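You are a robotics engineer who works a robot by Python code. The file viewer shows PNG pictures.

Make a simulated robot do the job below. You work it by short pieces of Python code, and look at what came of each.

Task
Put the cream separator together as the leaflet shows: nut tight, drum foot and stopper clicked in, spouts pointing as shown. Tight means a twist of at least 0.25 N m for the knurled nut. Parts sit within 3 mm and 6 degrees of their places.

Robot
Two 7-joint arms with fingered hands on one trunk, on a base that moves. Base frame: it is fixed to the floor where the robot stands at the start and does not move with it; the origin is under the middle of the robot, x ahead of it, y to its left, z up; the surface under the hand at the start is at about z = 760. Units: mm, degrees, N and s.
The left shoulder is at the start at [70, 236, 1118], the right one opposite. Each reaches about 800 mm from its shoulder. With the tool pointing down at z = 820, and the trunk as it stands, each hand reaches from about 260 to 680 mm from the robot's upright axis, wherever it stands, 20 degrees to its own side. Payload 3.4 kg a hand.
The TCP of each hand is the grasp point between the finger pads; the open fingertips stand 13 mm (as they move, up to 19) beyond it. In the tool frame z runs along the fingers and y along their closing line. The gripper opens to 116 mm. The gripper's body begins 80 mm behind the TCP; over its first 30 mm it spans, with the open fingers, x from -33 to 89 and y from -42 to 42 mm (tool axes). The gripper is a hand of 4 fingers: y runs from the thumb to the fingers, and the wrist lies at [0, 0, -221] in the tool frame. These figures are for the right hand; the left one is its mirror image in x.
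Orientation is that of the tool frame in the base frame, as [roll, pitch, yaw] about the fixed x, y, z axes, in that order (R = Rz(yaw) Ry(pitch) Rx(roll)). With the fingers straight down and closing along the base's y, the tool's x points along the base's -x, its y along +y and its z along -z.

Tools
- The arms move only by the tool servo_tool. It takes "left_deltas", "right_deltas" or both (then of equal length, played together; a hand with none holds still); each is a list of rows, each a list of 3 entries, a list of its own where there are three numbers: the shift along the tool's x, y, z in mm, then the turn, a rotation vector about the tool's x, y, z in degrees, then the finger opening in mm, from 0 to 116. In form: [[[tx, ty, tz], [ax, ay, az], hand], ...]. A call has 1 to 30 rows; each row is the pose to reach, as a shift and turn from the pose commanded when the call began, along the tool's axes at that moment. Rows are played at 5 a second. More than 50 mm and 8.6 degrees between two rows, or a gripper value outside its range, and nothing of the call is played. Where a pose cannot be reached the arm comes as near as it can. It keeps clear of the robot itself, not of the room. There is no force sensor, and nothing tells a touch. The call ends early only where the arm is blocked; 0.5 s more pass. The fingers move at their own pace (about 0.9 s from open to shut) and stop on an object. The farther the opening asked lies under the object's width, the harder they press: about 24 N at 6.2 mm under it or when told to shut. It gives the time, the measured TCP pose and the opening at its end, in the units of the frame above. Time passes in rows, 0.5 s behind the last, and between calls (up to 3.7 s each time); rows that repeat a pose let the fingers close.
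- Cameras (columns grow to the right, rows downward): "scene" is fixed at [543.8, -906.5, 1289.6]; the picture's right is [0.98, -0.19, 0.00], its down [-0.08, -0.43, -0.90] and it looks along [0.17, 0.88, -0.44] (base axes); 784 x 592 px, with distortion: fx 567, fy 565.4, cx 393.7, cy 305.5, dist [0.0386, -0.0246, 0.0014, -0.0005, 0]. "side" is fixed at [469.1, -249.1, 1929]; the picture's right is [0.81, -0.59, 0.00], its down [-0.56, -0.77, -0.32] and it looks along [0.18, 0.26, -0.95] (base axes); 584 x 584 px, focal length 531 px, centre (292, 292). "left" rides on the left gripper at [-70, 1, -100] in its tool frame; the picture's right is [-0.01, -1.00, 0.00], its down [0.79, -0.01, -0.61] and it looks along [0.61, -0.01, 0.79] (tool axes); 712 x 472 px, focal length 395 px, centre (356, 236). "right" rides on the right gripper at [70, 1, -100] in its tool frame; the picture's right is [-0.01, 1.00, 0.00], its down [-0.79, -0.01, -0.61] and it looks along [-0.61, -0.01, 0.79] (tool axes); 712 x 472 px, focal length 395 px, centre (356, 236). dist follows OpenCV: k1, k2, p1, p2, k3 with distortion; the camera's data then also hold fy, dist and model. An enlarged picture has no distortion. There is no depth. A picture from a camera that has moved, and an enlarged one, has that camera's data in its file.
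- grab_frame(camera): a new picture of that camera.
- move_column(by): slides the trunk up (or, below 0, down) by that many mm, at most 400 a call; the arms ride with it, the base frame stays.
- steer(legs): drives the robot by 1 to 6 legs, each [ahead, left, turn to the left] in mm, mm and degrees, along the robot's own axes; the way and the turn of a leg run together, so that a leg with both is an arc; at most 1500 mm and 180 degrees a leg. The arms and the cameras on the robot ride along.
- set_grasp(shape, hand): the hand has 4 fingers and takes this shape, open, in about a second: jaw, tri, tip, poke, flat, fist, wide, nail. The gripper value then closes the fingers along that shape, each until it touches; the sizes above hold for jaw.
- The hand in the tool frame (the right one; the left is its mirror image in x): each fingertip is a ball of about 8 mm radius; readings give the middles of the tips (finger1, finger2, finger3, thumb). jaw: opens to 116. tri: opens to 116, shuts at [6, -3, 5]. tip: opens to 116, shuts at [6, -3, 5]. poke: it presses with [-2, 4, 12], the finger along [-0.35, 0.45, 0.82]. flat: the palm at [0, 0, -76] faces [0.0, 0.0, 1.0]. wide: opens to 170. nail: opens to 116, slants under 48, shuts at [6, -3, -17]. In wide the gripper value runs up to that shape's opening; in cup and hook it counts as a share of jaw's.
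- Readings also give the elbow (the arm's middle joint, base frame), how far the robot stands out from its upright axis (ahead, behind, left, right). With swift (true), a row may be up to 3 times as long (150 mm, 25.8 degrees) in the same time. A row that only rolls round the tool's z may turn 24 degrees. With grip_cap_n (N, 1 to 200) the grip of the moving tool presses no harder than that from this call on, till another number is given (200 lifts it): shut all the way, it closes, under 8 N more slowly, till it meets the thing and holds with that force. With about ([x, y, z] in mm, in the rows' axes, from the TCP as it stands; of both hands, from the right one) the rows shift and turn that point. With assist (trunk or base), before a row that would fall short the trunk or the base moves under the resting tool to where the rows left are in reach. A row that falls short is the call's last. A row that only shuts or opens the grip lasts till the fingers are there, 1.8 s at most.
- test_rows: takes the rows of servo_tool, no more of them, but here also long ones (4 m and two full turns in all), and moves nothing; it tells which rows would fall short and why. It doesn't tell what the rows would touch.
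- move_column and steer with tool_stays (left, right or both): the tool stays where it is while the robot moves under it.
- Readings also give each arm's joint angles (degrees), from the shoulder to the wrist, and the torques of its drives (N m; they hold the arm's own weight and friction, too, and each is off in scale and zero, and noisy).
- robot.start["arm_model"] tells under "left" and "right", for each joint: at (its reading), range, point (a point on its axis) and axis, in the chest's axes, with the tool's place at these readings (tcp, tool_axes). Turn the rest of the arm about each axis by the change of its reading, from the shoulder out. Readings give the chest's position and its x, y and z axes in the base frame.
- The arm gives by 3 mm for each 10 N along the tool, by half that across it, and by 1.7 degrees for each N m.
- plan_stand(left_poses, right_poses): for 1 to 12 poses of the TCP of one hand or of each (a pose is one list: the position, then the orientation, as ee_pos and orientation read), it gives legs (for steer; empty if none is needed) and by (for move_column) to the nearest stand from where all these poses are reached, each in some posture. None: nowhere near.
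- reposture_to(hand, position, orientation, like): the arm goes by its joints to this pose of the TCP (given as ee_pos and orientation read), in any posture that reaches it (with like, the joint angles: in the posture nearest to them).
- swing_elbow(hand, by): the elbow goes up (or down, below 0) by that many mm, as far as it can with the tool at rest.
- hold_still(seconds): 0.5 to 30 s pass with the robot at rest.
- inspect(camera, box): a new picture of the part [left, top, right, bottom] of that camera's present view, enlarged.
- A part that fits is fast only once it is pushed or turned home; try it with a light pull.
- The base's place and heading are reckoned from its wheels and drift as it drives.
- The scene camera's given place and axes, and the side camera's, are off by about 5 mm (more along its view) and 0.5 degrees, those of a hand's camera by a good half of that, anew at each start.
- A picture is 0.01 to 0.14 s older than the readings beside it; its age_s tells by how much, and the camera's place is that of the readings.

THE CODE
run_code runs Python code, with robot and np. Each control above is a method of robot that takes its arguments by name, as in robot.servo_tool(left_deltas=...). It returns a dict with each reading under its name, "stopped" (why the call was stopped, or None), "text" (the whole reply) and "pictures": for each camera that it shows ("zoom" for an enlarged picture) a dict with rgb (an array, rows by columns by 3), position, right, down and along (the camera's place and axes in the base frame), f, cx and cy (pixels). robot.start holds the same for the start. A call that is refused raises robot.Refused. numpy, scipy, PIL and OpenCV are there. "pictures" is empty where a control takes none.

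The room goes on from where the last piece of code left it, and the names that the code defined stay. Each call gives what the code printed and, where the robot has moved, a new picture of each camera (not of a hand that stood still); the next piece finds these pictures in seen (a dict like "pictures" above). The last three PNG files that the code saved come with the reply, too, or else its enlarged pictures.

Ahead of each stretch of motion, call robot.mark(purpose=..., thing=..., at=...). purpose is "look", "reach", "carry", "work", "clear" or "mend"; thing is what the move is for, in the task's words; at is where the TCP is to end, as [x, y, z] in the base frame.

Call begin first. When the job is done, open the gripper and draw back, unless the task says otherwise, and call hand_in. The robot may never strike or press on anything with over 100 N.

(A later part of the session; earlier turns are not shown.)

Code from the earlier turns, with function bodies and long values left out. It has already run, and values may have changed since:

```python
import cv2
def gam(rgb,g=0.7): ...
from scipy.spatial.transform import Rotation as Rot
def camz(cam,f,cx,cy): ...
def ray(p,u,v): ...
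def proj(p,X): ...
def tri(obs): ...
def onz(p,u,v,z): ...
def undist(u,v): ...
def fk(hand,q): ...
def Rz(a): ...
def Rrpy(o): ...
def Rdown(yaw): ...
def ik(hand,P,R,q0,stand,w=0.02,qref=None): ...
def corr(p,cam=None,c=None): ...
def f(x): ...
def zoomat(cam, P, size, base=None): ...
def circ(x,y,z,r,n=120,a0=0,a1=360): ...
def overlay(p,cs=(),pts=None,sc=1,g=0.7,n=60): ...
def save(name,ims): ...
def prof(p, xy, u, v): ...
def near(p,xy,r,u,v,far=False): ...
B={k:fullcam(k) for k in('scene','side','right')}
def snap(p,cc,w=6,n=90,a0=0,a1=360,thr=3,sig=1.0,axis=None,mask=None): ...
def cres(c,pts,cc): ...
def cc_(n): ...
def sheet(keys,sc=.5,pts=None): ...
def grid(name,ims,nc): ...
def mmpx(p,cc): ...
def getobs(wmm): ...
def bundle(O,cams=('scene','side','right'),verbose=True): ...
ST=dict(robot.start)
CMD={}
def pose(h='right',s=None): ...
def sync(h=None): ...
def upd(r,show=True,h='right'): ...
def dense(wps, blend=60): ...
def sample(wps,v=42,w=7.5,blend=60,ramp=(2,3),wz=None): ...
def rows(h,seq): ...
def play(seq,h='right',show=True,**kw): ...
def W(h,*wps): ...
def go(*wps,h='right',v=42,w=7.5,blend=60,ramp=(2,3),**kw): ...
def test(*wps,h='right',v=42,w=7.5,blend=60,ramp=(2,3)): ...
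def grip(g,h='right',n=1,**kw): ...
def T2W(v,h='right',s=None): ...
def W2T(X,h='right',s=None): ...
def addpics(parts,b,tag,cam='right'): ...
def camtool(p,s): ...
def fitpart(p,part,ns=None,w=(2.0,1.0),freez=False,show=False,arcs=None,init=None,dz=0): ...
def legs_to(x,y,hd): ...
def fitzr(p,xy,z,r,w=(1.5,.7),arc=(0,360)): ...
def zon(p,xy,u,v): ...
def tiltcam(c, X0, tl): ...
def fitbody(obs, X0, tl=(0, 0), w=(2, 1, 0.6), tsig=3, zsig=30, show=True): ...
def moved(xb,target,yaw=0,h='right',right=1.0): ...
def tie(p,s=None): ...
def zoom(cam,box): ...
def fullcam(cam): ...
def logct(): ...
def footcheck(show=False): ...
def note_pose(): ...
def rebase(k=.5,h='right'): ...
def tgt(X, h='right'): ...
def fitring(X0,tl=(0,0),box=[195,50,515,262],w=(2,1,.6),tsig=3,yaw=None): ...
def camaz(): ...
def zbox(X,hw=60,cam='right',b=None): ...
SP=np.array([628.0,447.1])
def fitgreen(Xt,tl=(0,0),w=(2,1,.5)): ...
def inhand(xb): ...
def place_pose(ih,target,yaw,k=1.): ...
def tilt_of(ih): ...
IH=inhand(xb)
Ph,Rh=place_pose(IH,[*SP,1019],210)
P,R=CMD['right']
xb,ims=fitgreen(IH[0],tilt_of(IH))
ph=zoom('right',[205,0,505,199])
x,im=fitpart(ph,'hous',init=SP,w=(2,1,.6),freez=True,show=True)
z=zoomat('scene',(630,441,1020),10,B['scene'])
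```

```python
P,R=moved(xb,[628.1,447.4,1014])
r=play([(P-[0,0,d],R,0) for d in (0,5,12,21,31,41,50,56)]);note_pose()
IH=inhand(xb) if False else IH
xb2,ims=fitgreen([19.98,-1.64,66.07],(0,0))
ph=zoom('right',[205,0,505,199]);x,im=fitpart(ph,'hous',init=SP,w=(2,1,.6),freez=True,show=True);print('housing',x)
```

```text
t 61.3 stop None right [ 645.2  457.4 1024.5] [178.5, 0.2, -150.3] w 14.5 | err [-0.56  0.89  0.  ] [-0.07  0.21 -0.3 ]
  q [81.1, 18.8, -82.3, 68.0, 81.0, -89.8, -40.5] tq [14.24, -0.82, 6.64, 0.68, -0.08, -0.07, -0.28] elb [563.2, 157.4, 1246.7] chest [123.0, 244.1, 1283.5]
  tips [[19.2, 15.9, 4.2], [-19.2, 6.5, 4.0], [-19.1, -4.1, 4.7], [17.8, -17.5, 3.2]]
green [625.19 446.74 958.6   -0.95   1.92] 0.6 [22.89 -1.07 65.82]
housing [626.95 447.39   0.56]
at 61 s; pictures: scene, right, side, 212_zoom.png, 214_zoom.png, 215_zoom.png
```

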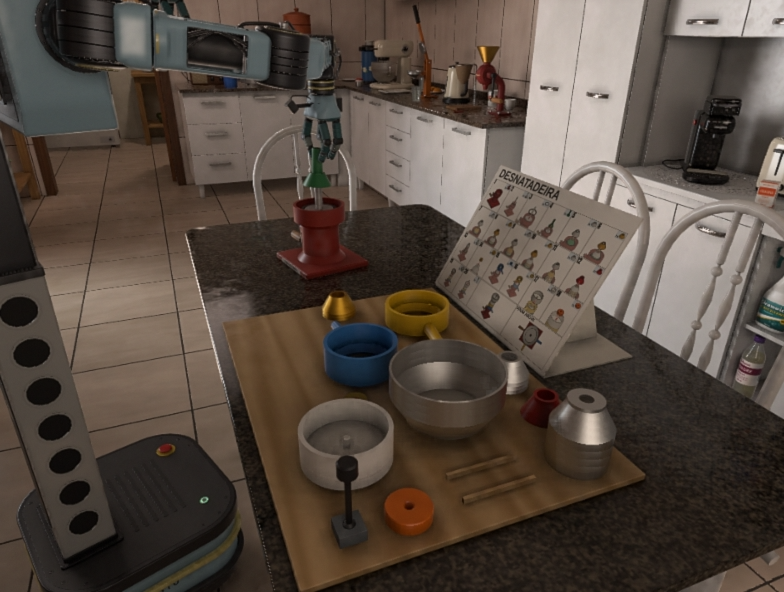

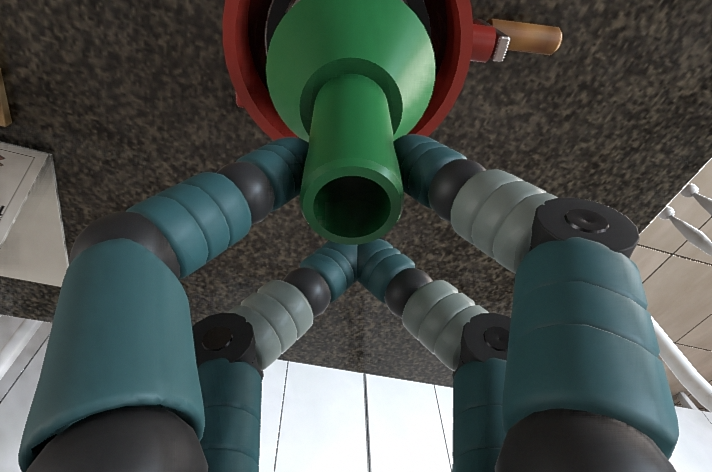

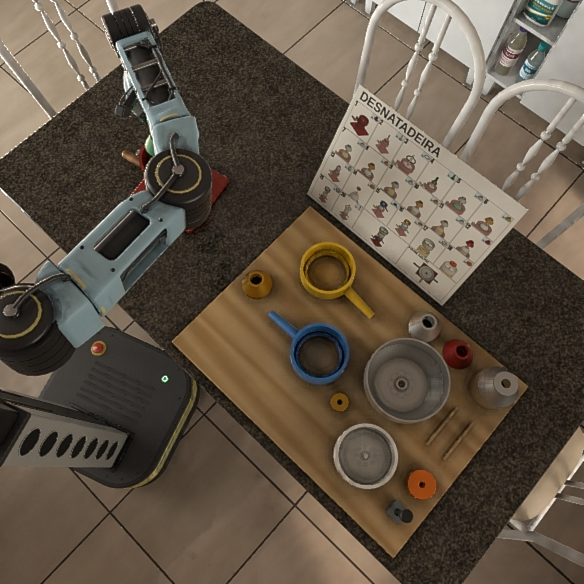

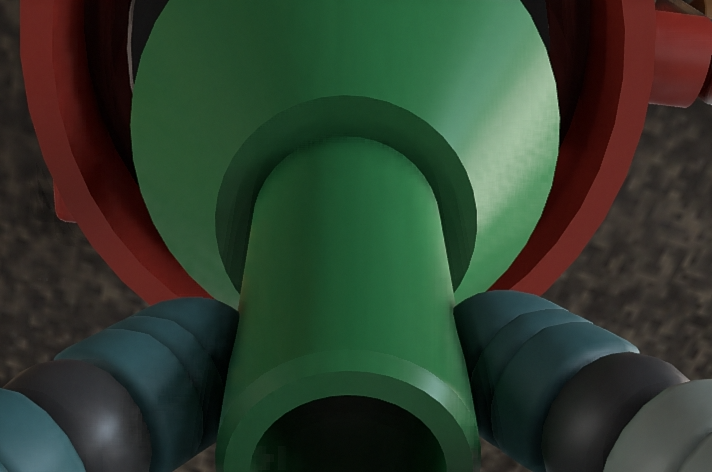

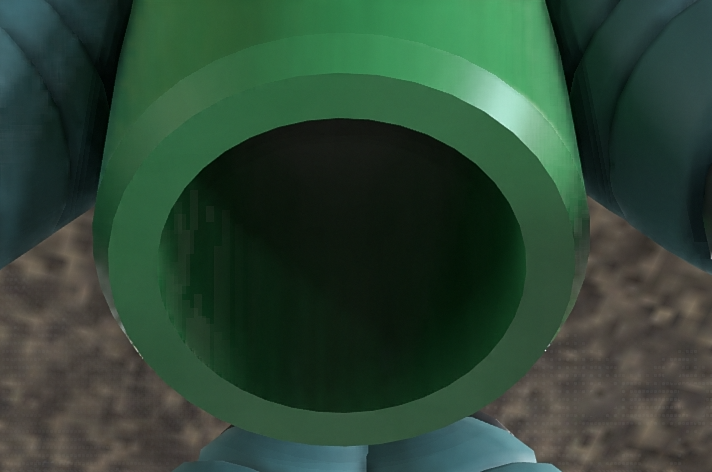

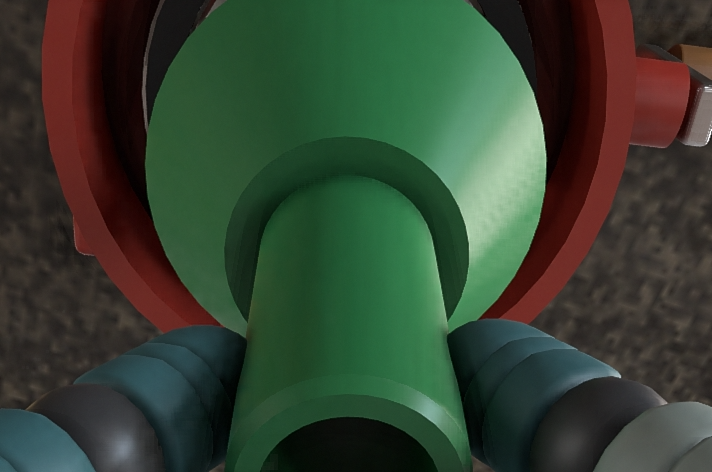

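```python
P,R=CMD['right'];P=P+[-.4,-.3,0]
r=play([(P-[0,0,d],R,0) for d in (6,16,28,39,48,55,58.8)]);note_pose()
b=logct()
xb2,ims=fitgreen([20,-1.64,65.8],(0,0),w=(2.5,1.5,.8,.5))
ph=zoom('right',[170,0,540,245]);x,im=fitpart(ph,'hous',init=SP,w=(2,1,.6),freez=True,show=True);print('housing',x,'green over boss',xb2[2]-x[2]-899.6)
grid('a.png',ims+[im],3)
```

```text
t 63.1 stop None right [644.4 456.3 967. ] [178.9, 0.7, -149.7] w 14.5 | err [-0.96  0.09  1.3 ] [-0.17 -0.42  0.29]
  q [75.6, 17.6, -84.2, 65.3, 77.3, -84.1, -42.0] tq [13.5, 0.88, 5.55, -0.65, -0.76, -0.16, -0.33] elb [554.8, 159.1, 1218.4] chest [122.6, 241.8, 1283.9]
  tips [[19.7, 17.4, 4.2], [-19.2, 6.5, 4.0], [-19.1, -4.1, 4.7], [17.5, -16.6, 2.9]]
  cam in tool [ 70.97   0.08 -99.49]
green [628.21 446.88 902.1    0.44  -0.47] 1.1 [19.52 -1.21 64.66]
housing [628.22 446.88   1.  ] green over boss 1.5037951529521933
at 63 s; pictures: scene, right, side
```

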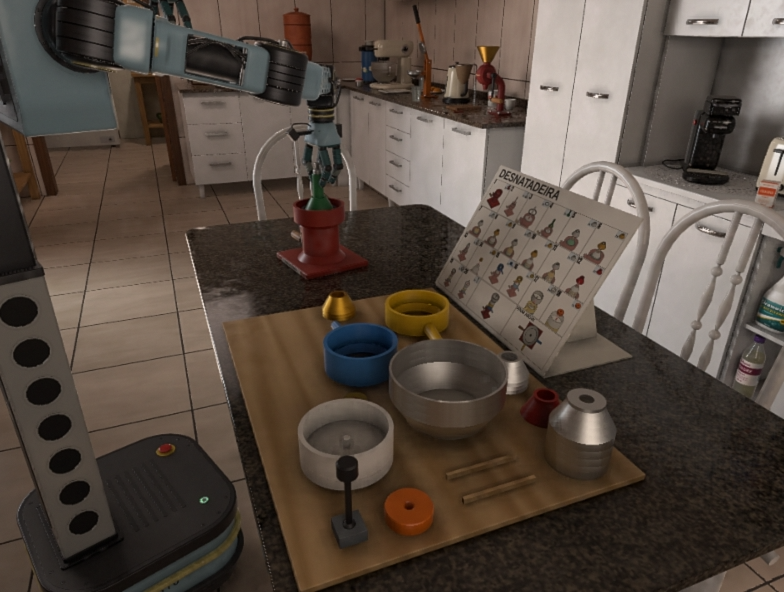

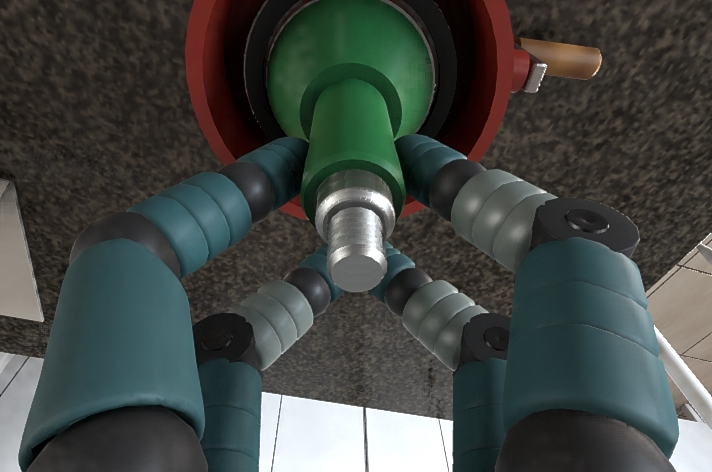

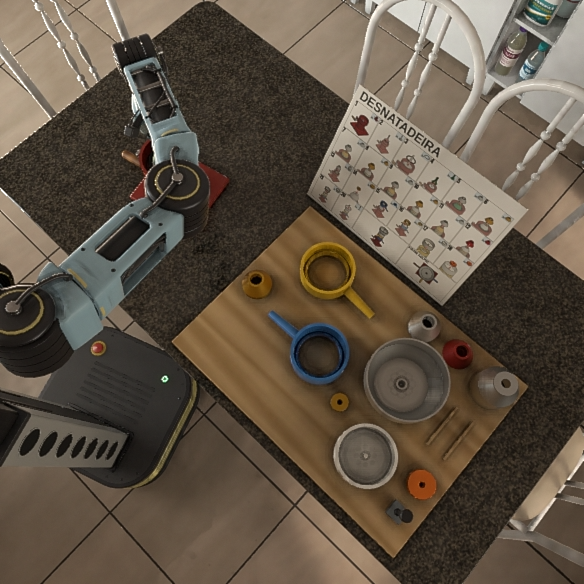

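```python
robot.mark(purpose='clear',thing='green cone',at=[644,456,1040])
r=grip(60)
A=camaz();ph=zoom('right',[170,0,540,245]);x,im=fitpart(ph,'hous',init=SP,w=(2,1,.6),freez=True,show=True);print('housing',x)
xg,e,ims=fitbody([(ph,0,33.75,(A+30,A+330)),(ph,30,18.2,(A+60,A+300)),(ph,84.8,9.34,(A+130,A+230))],[*x[:2],899.6+x[2]],w=(1.5,.8,.5),tsig=.5);print(xg,e,'over boss',xg[2]-x[2]-899.6)
save('a.png',ims)
def Rlean(yaw,lean): return Rdown(yaw)@Rot.from_euler('y',-lean,degrees=True).as_matrix()
print(Rlean(180,12)[:,2])
T2={'silver':((888,-171.5,795),Rdown(210),1220),'gold':((642,126,795),Rdown(210),1220),'red':((911.5,-262,795),Rdown(195),1220),'hood':((914,-360,822),Rlean(165,12),1220),'Hlow':((628,447,930),Rdown(210),1220),'Hhi':((628,447,1080),Rdown(210),1220),
'nut':((635,-194,785),Rdown(180),1285),'blue':((657,-89,810),Rdown(170),1285),'yel':((787,55,805),Rdown(190),1285),'chamber':((609,-311,810),Rdown(150),1285),'float':((671,-421,788),Rdown(150),1285),'bowl':((766,-241,835),Rdown(150),1330),'stopper':((599,-434,868),Rdown(150),1400),'Hb':((628,447,1150),Rdown(210),1330),'Hs':((628,447,1250),Rdown(210),1400),'Hs2':((628,447,1160),Rdown(210),1400)}
for k,(P,R,zc) in T2.items():
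    q,e,el=ik('right',P,R,np.array([75,60,-95,80,80,-60,-60.]),(256,119,30,zc));print('%8s'%k,q.round(0),round(e,1),el.round(0))
```

```text
t 64.3 stop None right [646.1 455.4 965. ] [178.9, 0.7, -149.7] w 60.0 | err [ 0.74 -0.81 -0.7 ] [-0.17 -0.42  0.29]
  q [75.5, 17.5, -84.3, 65.3, 77.2, -84.0, -42.0] tq [14.4, -1.25, 6.42, 1.08, 0.0, -0.16, -0.32] elb [554.3, 159.7, 1220.1] chest [123.0, 243.4, 1284.6]
  tips [[18.9, 39.2, 5.8], [-18.7, 36.3, 4.8], [-19.0, -37.0, 4.8], [18.6, -37.6, 5.0]]
housing [629.11 446.18   0.29]
[629.61 446.15 899.74   0.02  -0.33] 0.3 over boss -0.1488526966389827
[ 0.21  0.   -0.98]
  silver [  64.   75.  -97.   67.   97.  -58. -100.] 0.0 [ 635. -233. 1175.]
    gold [  64.   55. -102.  119.   59.  -70.  -18.] 0.0 [ 674. -153. 1136.]
     red [  56.   70.  -89.   41.  107.  -62. -109.] 0.0 [ 643. -217. 1153.]
    hood [ 55.  81. -95.  43. 117. -48. -90.] 0.0 [ 615. -254. 1177.]
    Hlow [ 83. -10. -93.  54.  85. -84. -26.] 0.0 [ 621.  144. 1185.]
     Hhi [ 99. -10. -87.  53.  96. -97. -26.] 0.0 [ 619.  145. 1263.]
     nut [  57.   98. -123.  112.   57.  -29.  -28.] 0.0 [ 552. -300. 1280.]
    blue [  57.   89. -112.  120.   54.  -45.   -4.] 0.0 [ 586. -279. 1259.]
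     yel [  63.   58. -101.   89.   73.  -56.  -32.] 0.0 [ 669. -165. 1202.]
 chamber [  60.  113. -129.  104.   87.  -23.  -42.] 0.0 [ 491. -320. 1312.]
   float [  63.   94. -144.   65.  160.  -28. -105.] 0.1 [ 560. -295. 1264.]
    bowl [  57.   88. -112.   83.   98.  -35.  -39.] 0.0 [ 589. -277. 1302.]
 stopper [  56.   97. -144.   76.  161.  -17. -107.] 31.4 [ 547. -303. 1389.]
      Hb [ 95.  -9. -88.  55.  93. -93. -25.] 0.0 [ 625.  143. 1352.]
      Hs [ 98. -10. -87.  53.  95. -96. -26.] 0.0 [ 621.  144. 1438.]
     Hs2 [ 88.  -9. -91.  56.  89. -88. -25.] 0.0 [ 626.  142. 1391.]
at 64 s; pictures: scene, right, side, a.png
```

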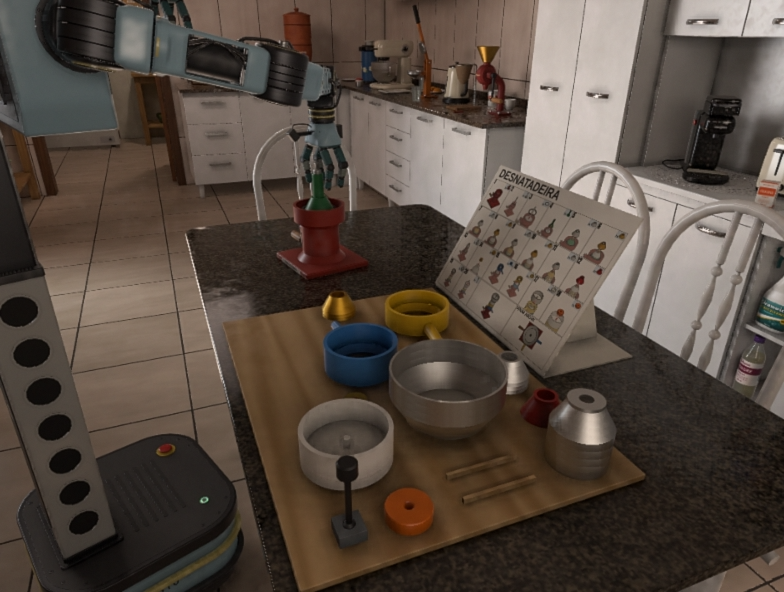

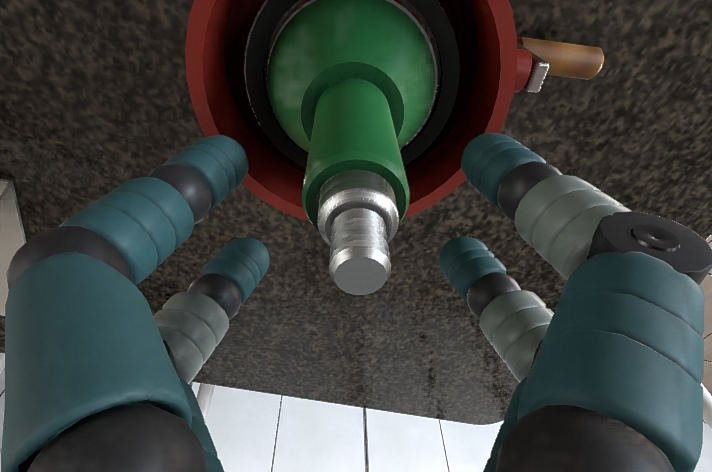

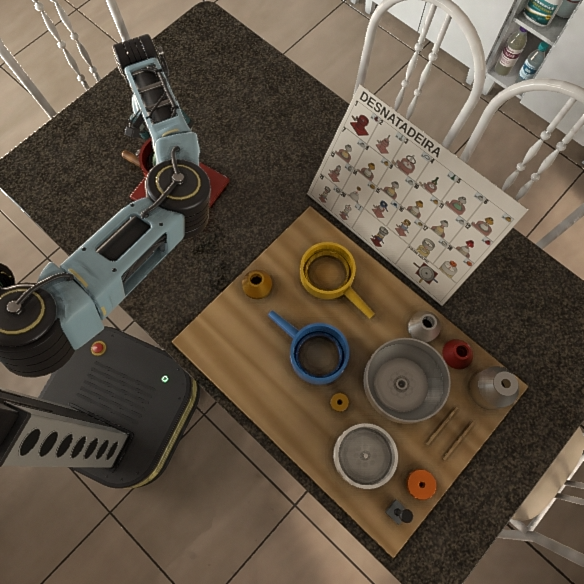

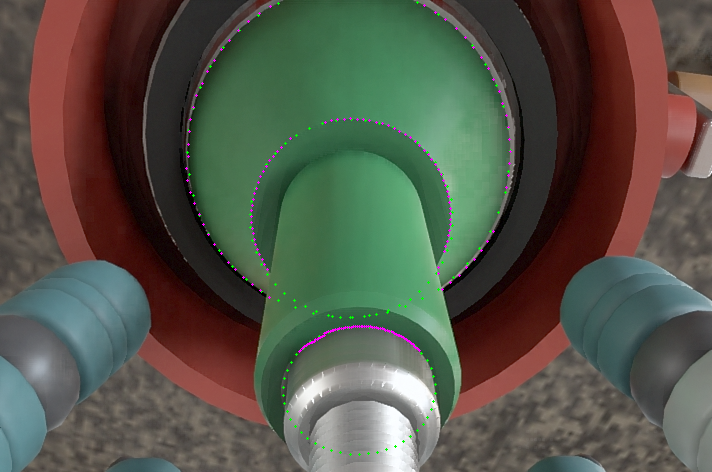

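```python
rebase(.3)
P,R=CMD['right']
robot.mark(purpose='reach',thing='silver disc 1',at=[888,-171,816])
x0,y0,h0=ST['robot x, y, heading'];D=np.array([256-x0,119-y0]);print(D,h0)
r=go((P+[0,0,90],210,62),((888-D[0],-171.5-D[1],935),210,66),blend=[45])
def shifted(r,h='right'):
    # after base or column moves: carry the commanded pose along, then pull it toward the reading
    upd(r,False);sync();upd(r)
r=robot.steer(legs=legs_to(256,119,h0));shifted(r);print(ST['robot x, y, heading'],r['text'][:200])
```

```text
[ 135.2 -121.1] 30.5
t 69.0 stop None right [751.6 -50.6 933.9] [179.9, -0.1, -150.2] w 65.0 | err [-1.2 -0.2 -1.1] [ 0.04  0.14 -0.2 ]
  q [61.3, 86.1, -82.0, 79.5, 92.1, -69.3, -96.4] tq [7.2, 4.56, 6.44, -0.45, 0.03, -0.2, -0.25] elb [478.2, -136.9, 1266.9] chest [124.0, 241.0, 1282.7]
  tips [[18.8, 39.9, 4.4], [-18.7, 41.0, 4.6], [-19.2, -40.0, 4.5], [17.2, -41.6, 5.2]]
t 70.7 stop None right [ 884.9 -169.1  937.1] [-179.9, 0.1, -150.1] w 65.0 | err [0. 0. 0.] [0. 0. 0.]
  q [61.3, 86.3, -81.9, 79.8, 92.0, -69.3, -96.2] tq [5.78, 5.03, 6.05, -0.45, -0.01, -0.09, -0.21] elb [609.9, -259.6, 1264.6] chest [256.0, 121.3, 1283.4]
  tips [[18.8, 39.9, 4.4], [-18.7, 41.0, 4.6], [-19.2, -40.0, 4.5], [17.2, -41.6, 5.2]]
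[258.5, 120.2, 30.8] time_s: 70.7
left_ee_pos: [446.6, 547.4, 1262.4]
left_orientation: [-179.7, 0.0, -149.2]
left_grip_width: 115.9
left_shape: jaw
left_fingertips: [[-19.4, 66.1, 5.0], [19.1, 66.2, 5.1], [19.2, -66.7, 5
at 71 s; pictures: scene, right, left, side
```

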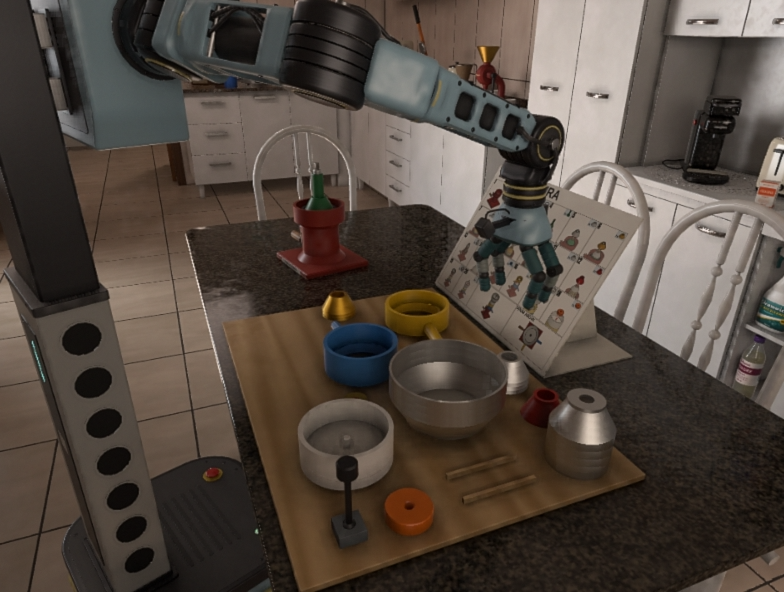

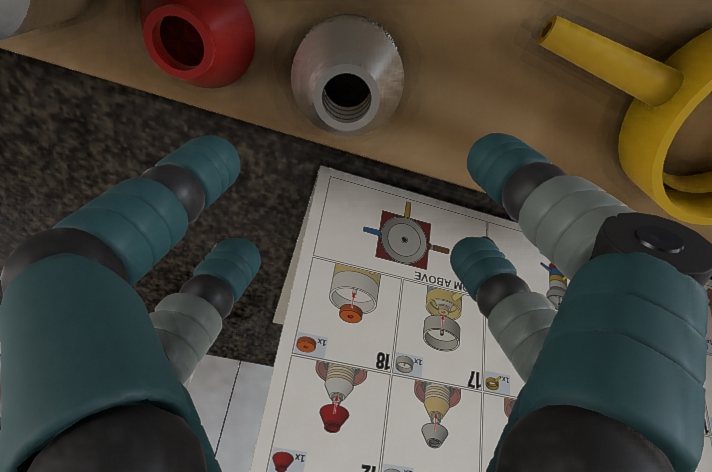

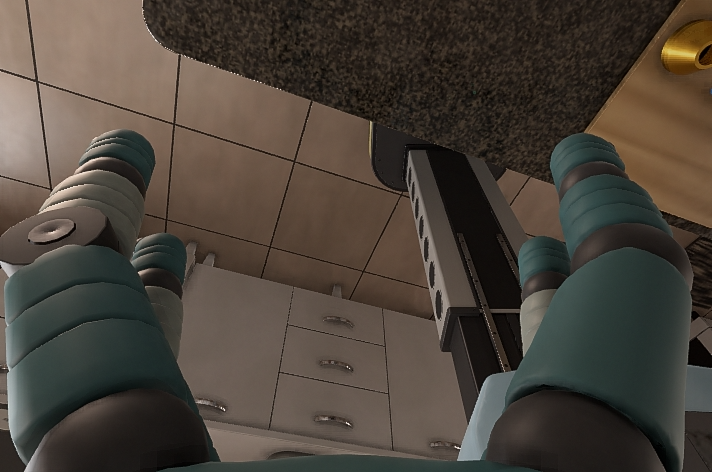

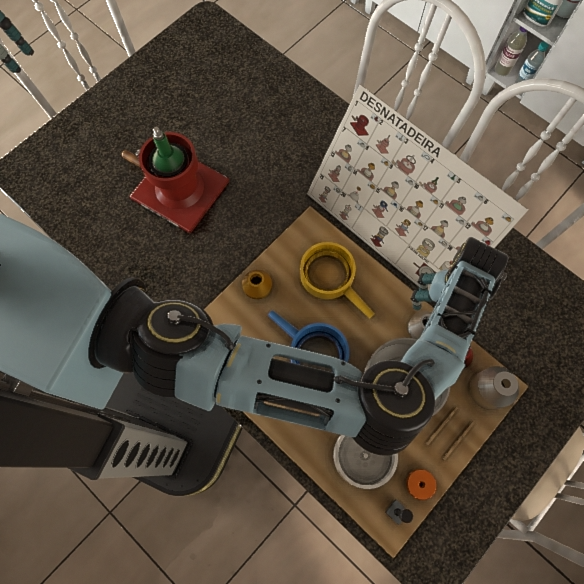

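```python
b=logct()
pl=zoom('right',[345,192,465,272]);pl2=zoom('right',[280,255,500,401]);pl3=zoom('right',[280,340,480,472])
X=onz(corr(b),346,99,822);ps=zbox(X,hw=90,b=b);xs,im=fitpart(ps,'silver',init=X[:2],w=(2,1,.5),freez=True,show=True);print('silver',xs)
X=onz(corr(b),179,43,807.3);pr=zbox(X,hw=90,b=b);xr,im2=fitpart(pr,'red',init=X[:2],w=(2,1,.5),freez=True,show=True);print('red',xr)
grid('a.png',[gam(pl['rgb'])[::-1,::-1],gam(pl2['rgb'])[::-1,::-1],im,im2],2)
```

```text
cam in tool [ 70.31   0.22 -99.72]
silver [ 888.11 -172.41   -1.32]
red [ 911.25 -262.43   -1.35]
at 71 s; pictures: a.png
```

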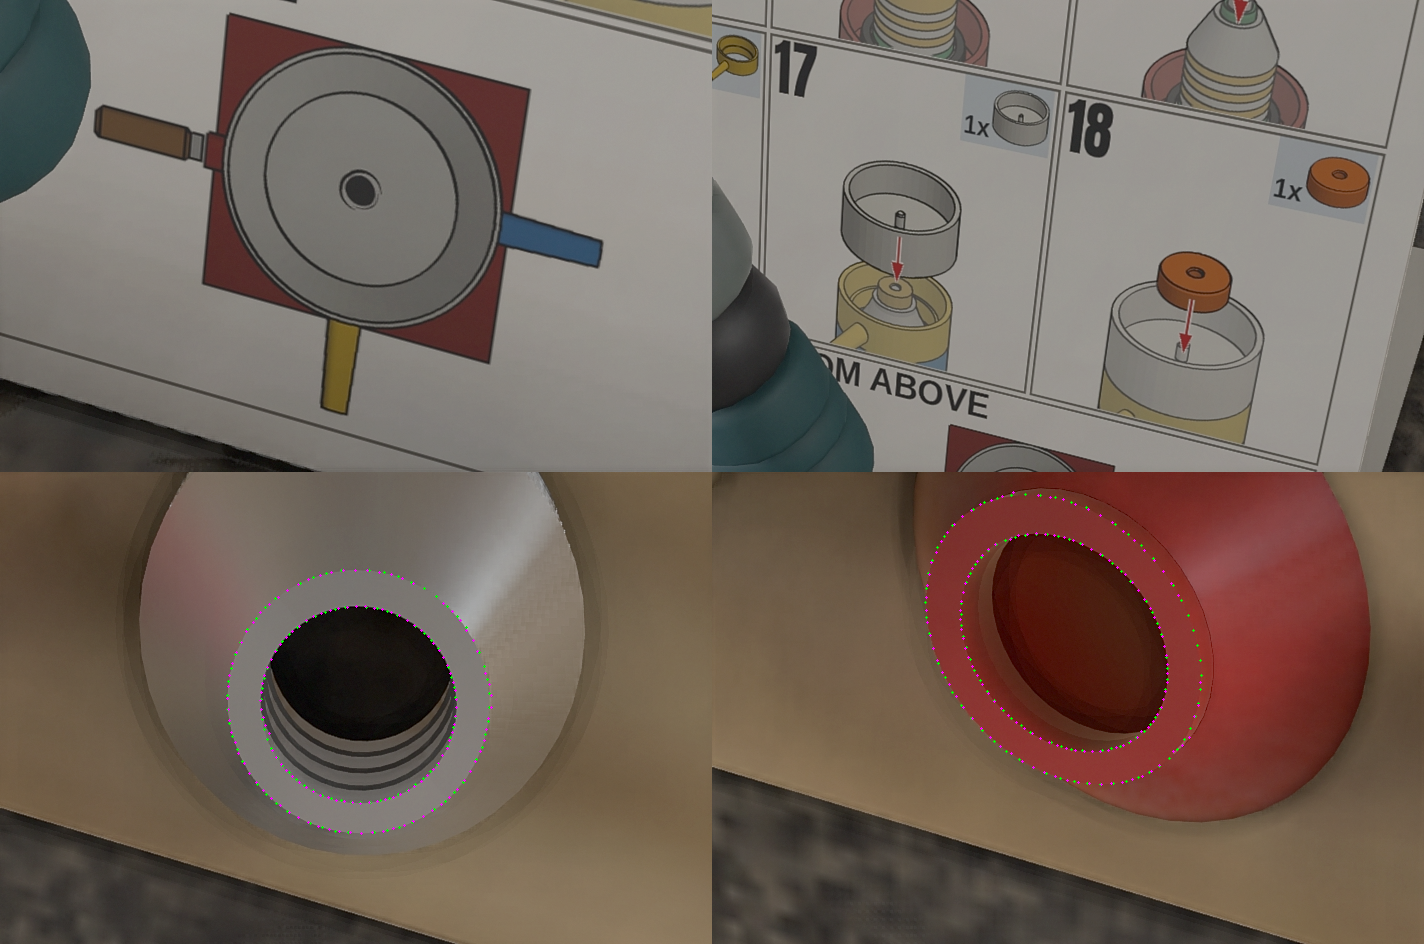

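```python
Hm=cv2.getPerspectiveTransform(np.float32([[230,14],[530,90],[489,362],[203,284]]),np.float32([[-1,1],[1,1],[1,-1],[-1,-1]]))
q=cv2.perspectiveTransform(np.float32([[[600,254],[334,412],[359,189],[98,121]]]),Hm)[0];print(q,np.degrees(np.arctan2(*(q-q[2])[:,::-1].T)))
Pc,Rc=CMD['right'];c0=np.array(ST['chest position'])
r=robot.move_column(by=-65);upd(r,False);CMD['right']=(Pc-[0,0,65],Rc);sync('left');upd(r);rebase(.5)
b=logct()
def finddisc(xy,ztop,w=(3,2,1,.5),b=None):
    b=b or fullcam('right');p=zbox([*xy,ztop-8],hw=110,b=b)
    x,e,ims=fitbody([(p,30,13.4),(p,30,18.0)],[*xy,ztop-30],w=w,tsig=.05);return x,e,ims,p
x,e,ims,p=finddisc(xs[:2],821,b=b);print(x,e)
print(fitzr(p,x[:2],x[2],33.75,arc=(camaz()-100,camaz()+100)))
save('a.png',ims)
```

```text
[[ 1.61 -0.01]
 [ 0.   -1.7 ]
 [-0.02  0.  ]
 [-1.83 -0.  ]] [  -0.39  -89.36    0.   -179.84]
t 72.1 stop None right [ 886.5 -172.   870.6] [179.9, 0.1, -150.1] w 65.0 | err [ 1.6 -2.9 -1.5] [0.17 0.1  0.  ]
  q [62.5, 86.3, -83.1, 79.8, 92.1, -69.3, -96.3] tq [6.07, 4.82, 6.8, -0.74, 0.09, -0.26, -0.29] elb [612.2, -262.4, 1197.4] chest [259.6, 118.2, 1217.4]
  tips [[18.8, 39.9, 4.4], [-18.7, 41.0, 4.6], [-19.2, -40.0, 4.5], [17.2, -41.6, 5.2]]
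  cam in tool [ 69.75   0.35 -99.22]
[ 887.56 -172.77  791.21    0.     -0.  ] 0.37
(array([792.62,  33.69]), 0.2)
at 72 s; pictures: scene, right, left, side, a.png
```

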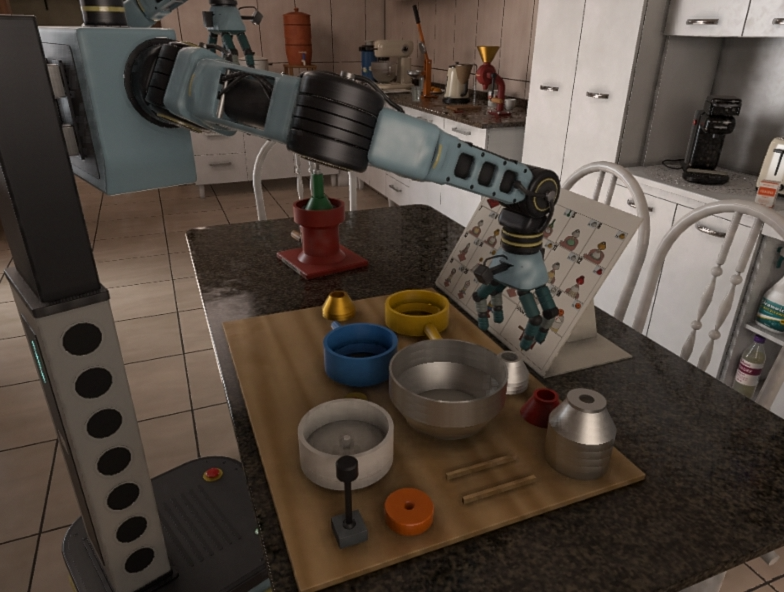

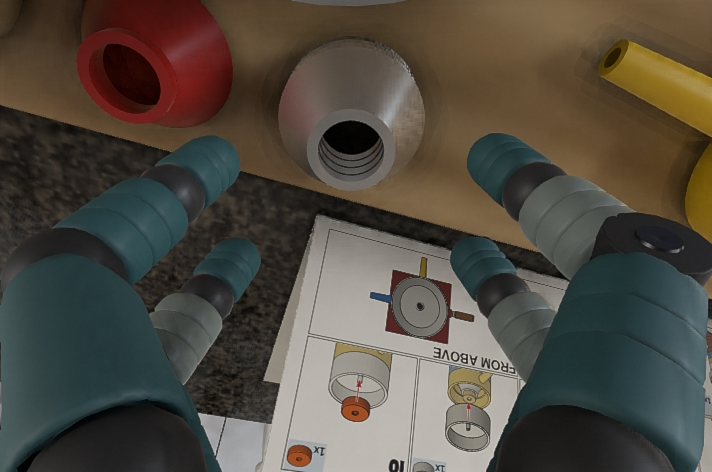

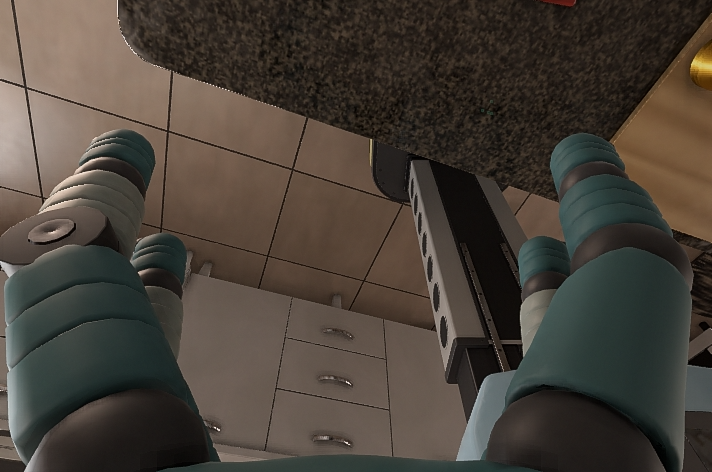

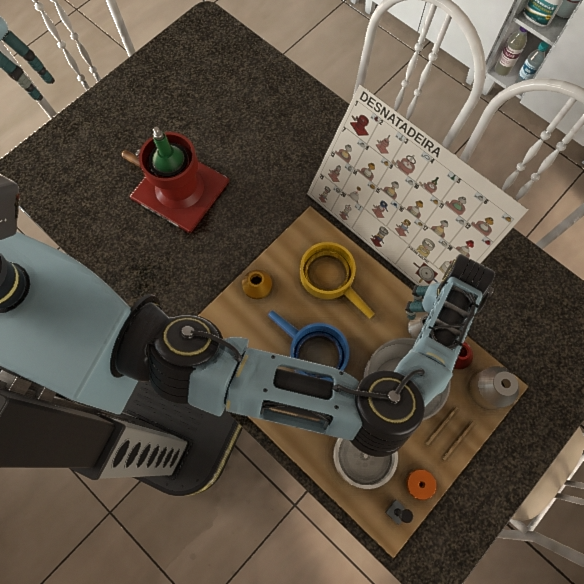

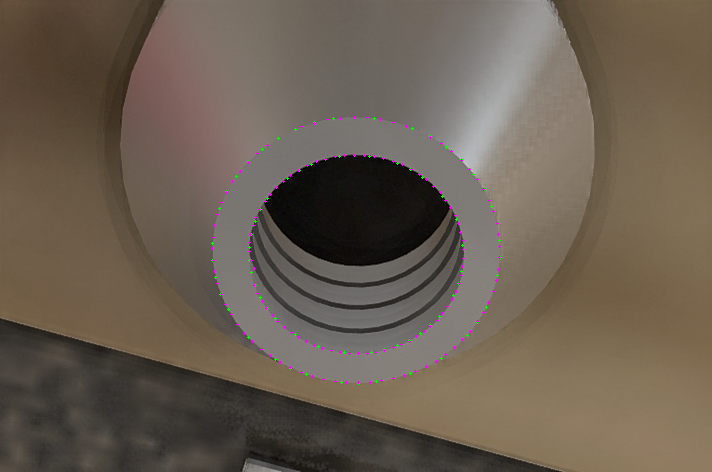

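```python
DH=28.6
def finddisc(xy,ztop,w=(3,2,1,.5),b=None,h=DH):
    b=b or fullcam('right');p=zbox([*xy,ztop-8],hw=110,b=b)
    x,e,ims=fitbody([(p,h,13.4),(p,h,18.0)],[*xy,ztop-h],w=w,tsig=.05);return x,e,ims
def helddisc(Xt=(0,0,22),tl=(0,0),w=(2.5,1.5,.8,.5),h=DH,tsig=3):
    A=camaz();p=zoom('right',[230,90,480,256]) if h>99 else zbox(T2W(Xt)+[0,0,14],hw=140)
    x,e,ims=fitbody([(p,h,13.4),(p,h,18.0),(p,0,33.7,(A+140,A+220))],T2W(Xt),tl,w=w,tsig=tsig);print('disc',x,e,'in tool',W2T(x[:3]));return x,ims
P=tgt([887.56,-172.77,792.6+22]);SIL=P[:2].copy();print(P)
r=go((P+[0,0,25],210,60),(P,210,54),v=22,blend=15,ramp=(1,3),show=False)
r=grip(0,n=3,grip_cap_n=10)
xd,ims=helddisc();save('a.png',ims)
```

```text
[ 886.76 -171.32  815.35]
t 75.5 stop None right [ 887.4 -172.4  815. ] [179.9, 0.2, -150.1] w 31.3 | err [ 0.64 -1.08 -0.35] [ 0.19 -0.12 -0.1 ]
  q [57.0, 80.8, -85.4, 72.8, 93.7, -61.6, -98.3] tq [5.99, 5.89, 5.15, -0.34, 0.07, -0.23, -0.27] elb [626.4, -247.7, 1178.8] chest [259.3, 118.5, 1217.4]
  tips [[19.1, 22.5, 4.4], [-18.9, 21.9, 3.2], [-19.2, -23.1, 4.4], [18.8, -21.9, 4.0]]
disc [ 887.09 -172.65  791.74    0.11   -0.09] 0.35 in tool [ 0.48 -0.1  23.26]
at 76 s; pictures: scene, right, side, a.png
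```

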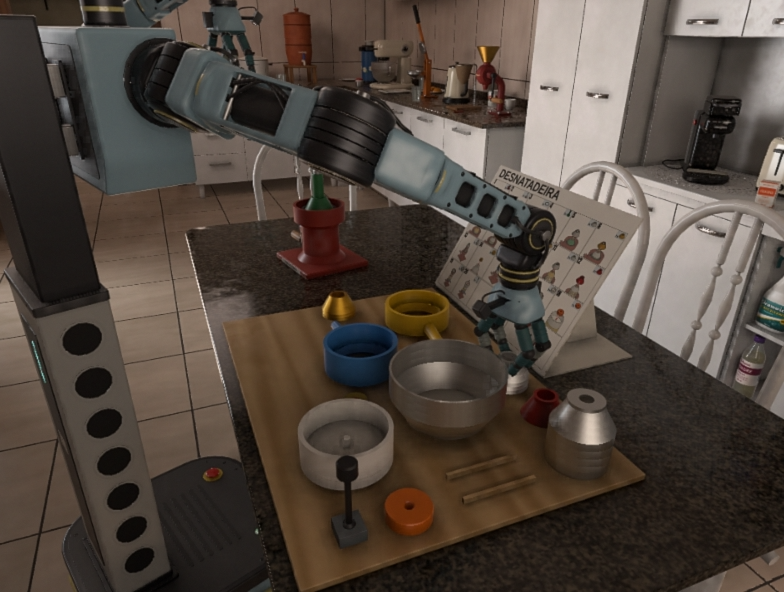

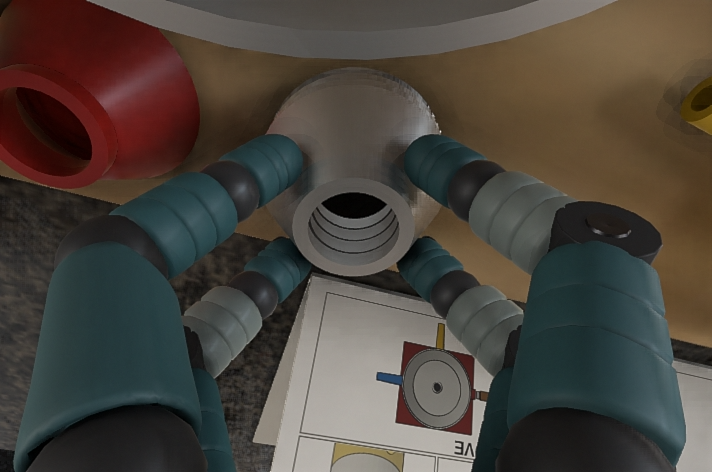

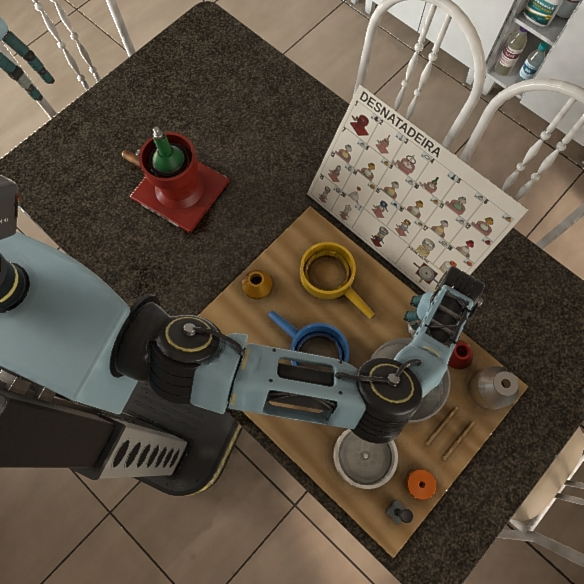

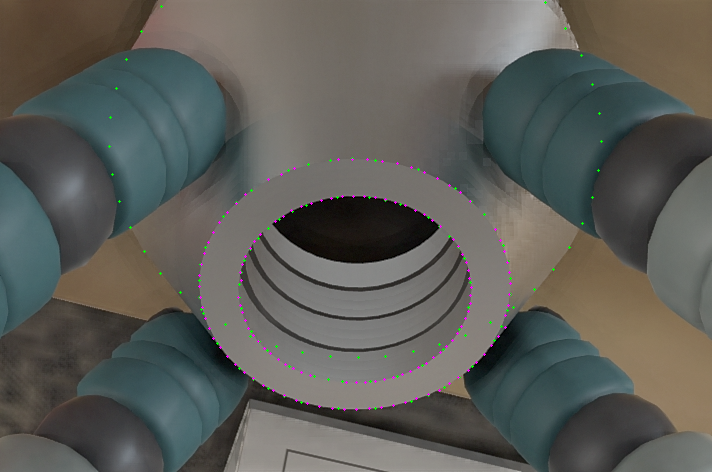

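```python
P,R=CMD['right']
robot.mark(purpose='carry',thing='silver disc 1',at=[628,447,935])
r=play([(P+[0,0,d],R,0) for d in (4,11,20)])
xd,ims=helddisc((.5,0,23.3));z=zoomat('scene',(881,-180,820),10,B['scene']);save('a.png',ims+[gam(z['rgb'])])
```

```text
t 76.8 stop None right [ 888.  -173.   834.5] [179.9, 0.1, -150.1] w 14.3 | err [ 1.24 -1.68 -0.85] [ 0.14 -0.04 -0.1 ]
  q [58.3, 82.9, -84.1, 75.4, 93.0, -64.2, -97.6] tq [6.78, 6.2, 6.35, -0.39, 0.06, -0.28, -0.25] elb [619.7, -253.4, 1188.0] chest [259.7, 118.3, 1217.3]
  tips [[18.7, 13.3, 4.4], [-18.5, 13.1, 4.3], [-18.9, -12.9, 4.4], [19.1, -14.6, 3.9]]
disc [ 889.53 -170.4   807.42    1.41    0.07] 1.61 in tool [-2.57  1.44 27.08]
at 77 s; pictures: scene, right, side, a.png
```

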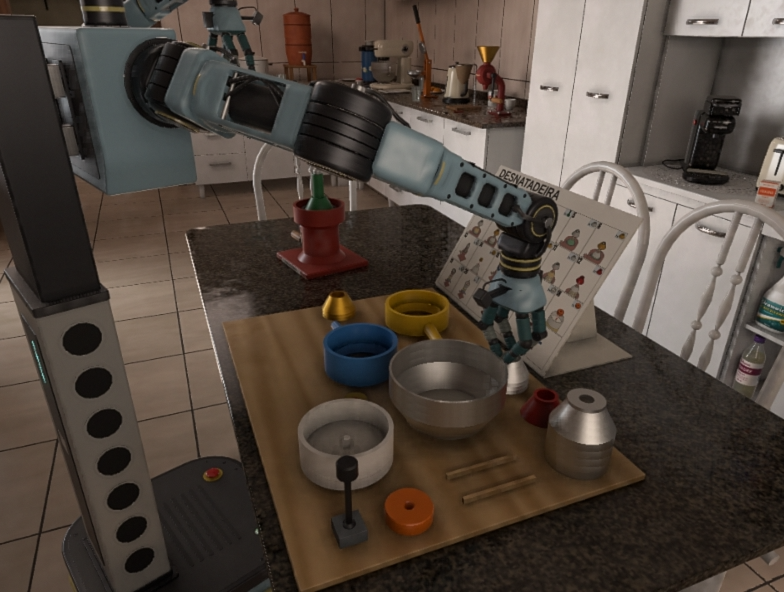

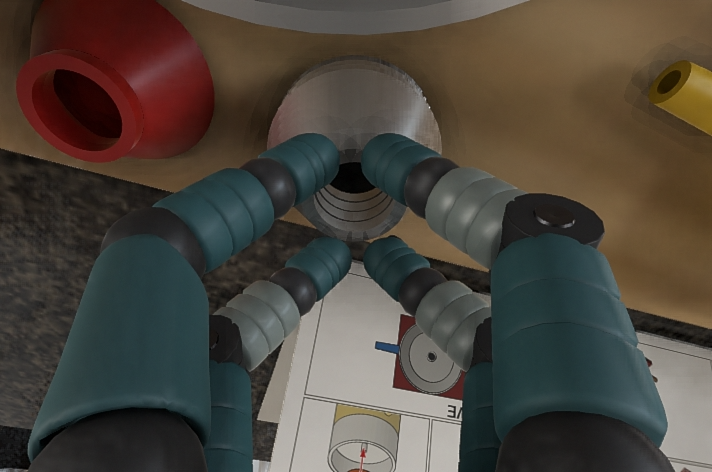

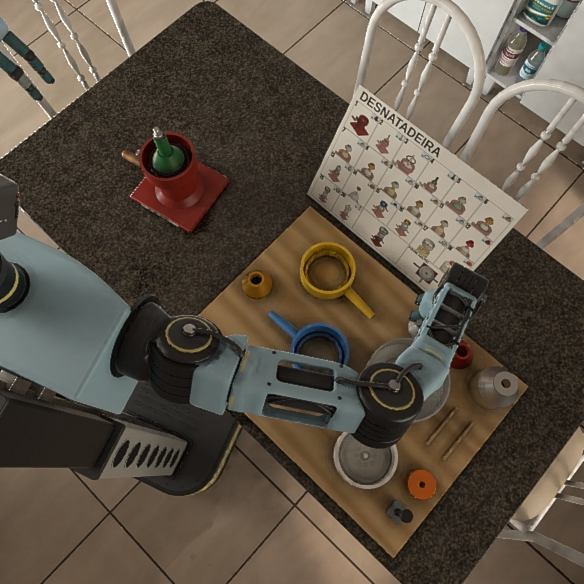

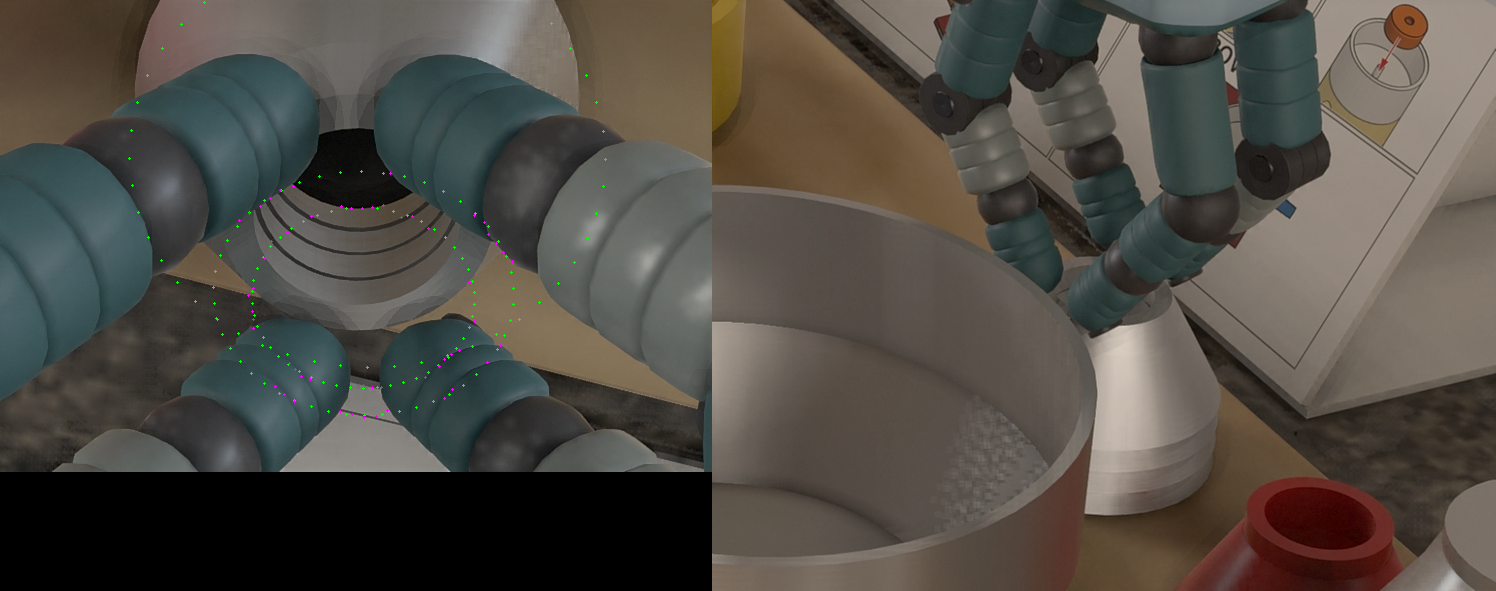

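```python
P,R=CMD['right']
P2=np.r_[SIL+[-.3,-.2],796.3]
robot.mark(purpose='mend',thing='silver disc 1',at=P2.round(0).tolist())
r=play([(P,R,50),(P+(P2-P)*.15,R,70),(P+(P2-P)*.45,R,70),(P+(P2-P)*.75,R,70),(P+(P2-P)*.93,R,70),(P2,R,70)])
xd,ims=helddisc((0,0,4.2))
z=zoomat('scene',(881,-180,820),10,B['scene']);save('a.png',ims+[gam(z['rgb'])])
```

```text
t 79.4 stop None right [ 887.7 -173.7  795.4] [179.8, 0.1, -150.1] w 69.7 | err [ 1.24 -2.18 -0.9 ] [ 0.22  0.01 -0.1 ]
  q [54.5, 78.5, -85.2, 69.9, 94.3, -59.3, -99.3] tq [7.05, 5.82, 5.59, -1.08, -0.04, -0.12, -0.25] elb [629.9, -240.6, 1171.8] chest [259.7, 118.3, 1217.3]
  tips [[18.8, 41.5, 4.7], [-18.8, 43.0, 5.7], [-19.0, -42.7, 5.1], [19.2, -42.9, 5.3]]
disc [ 887.35 -174.35  792.32    0.02   -0.16] 0.46 in tool [ 0.63 -0.4   3.08]
at 79 s; pictures: scene, right, side, a.png
```

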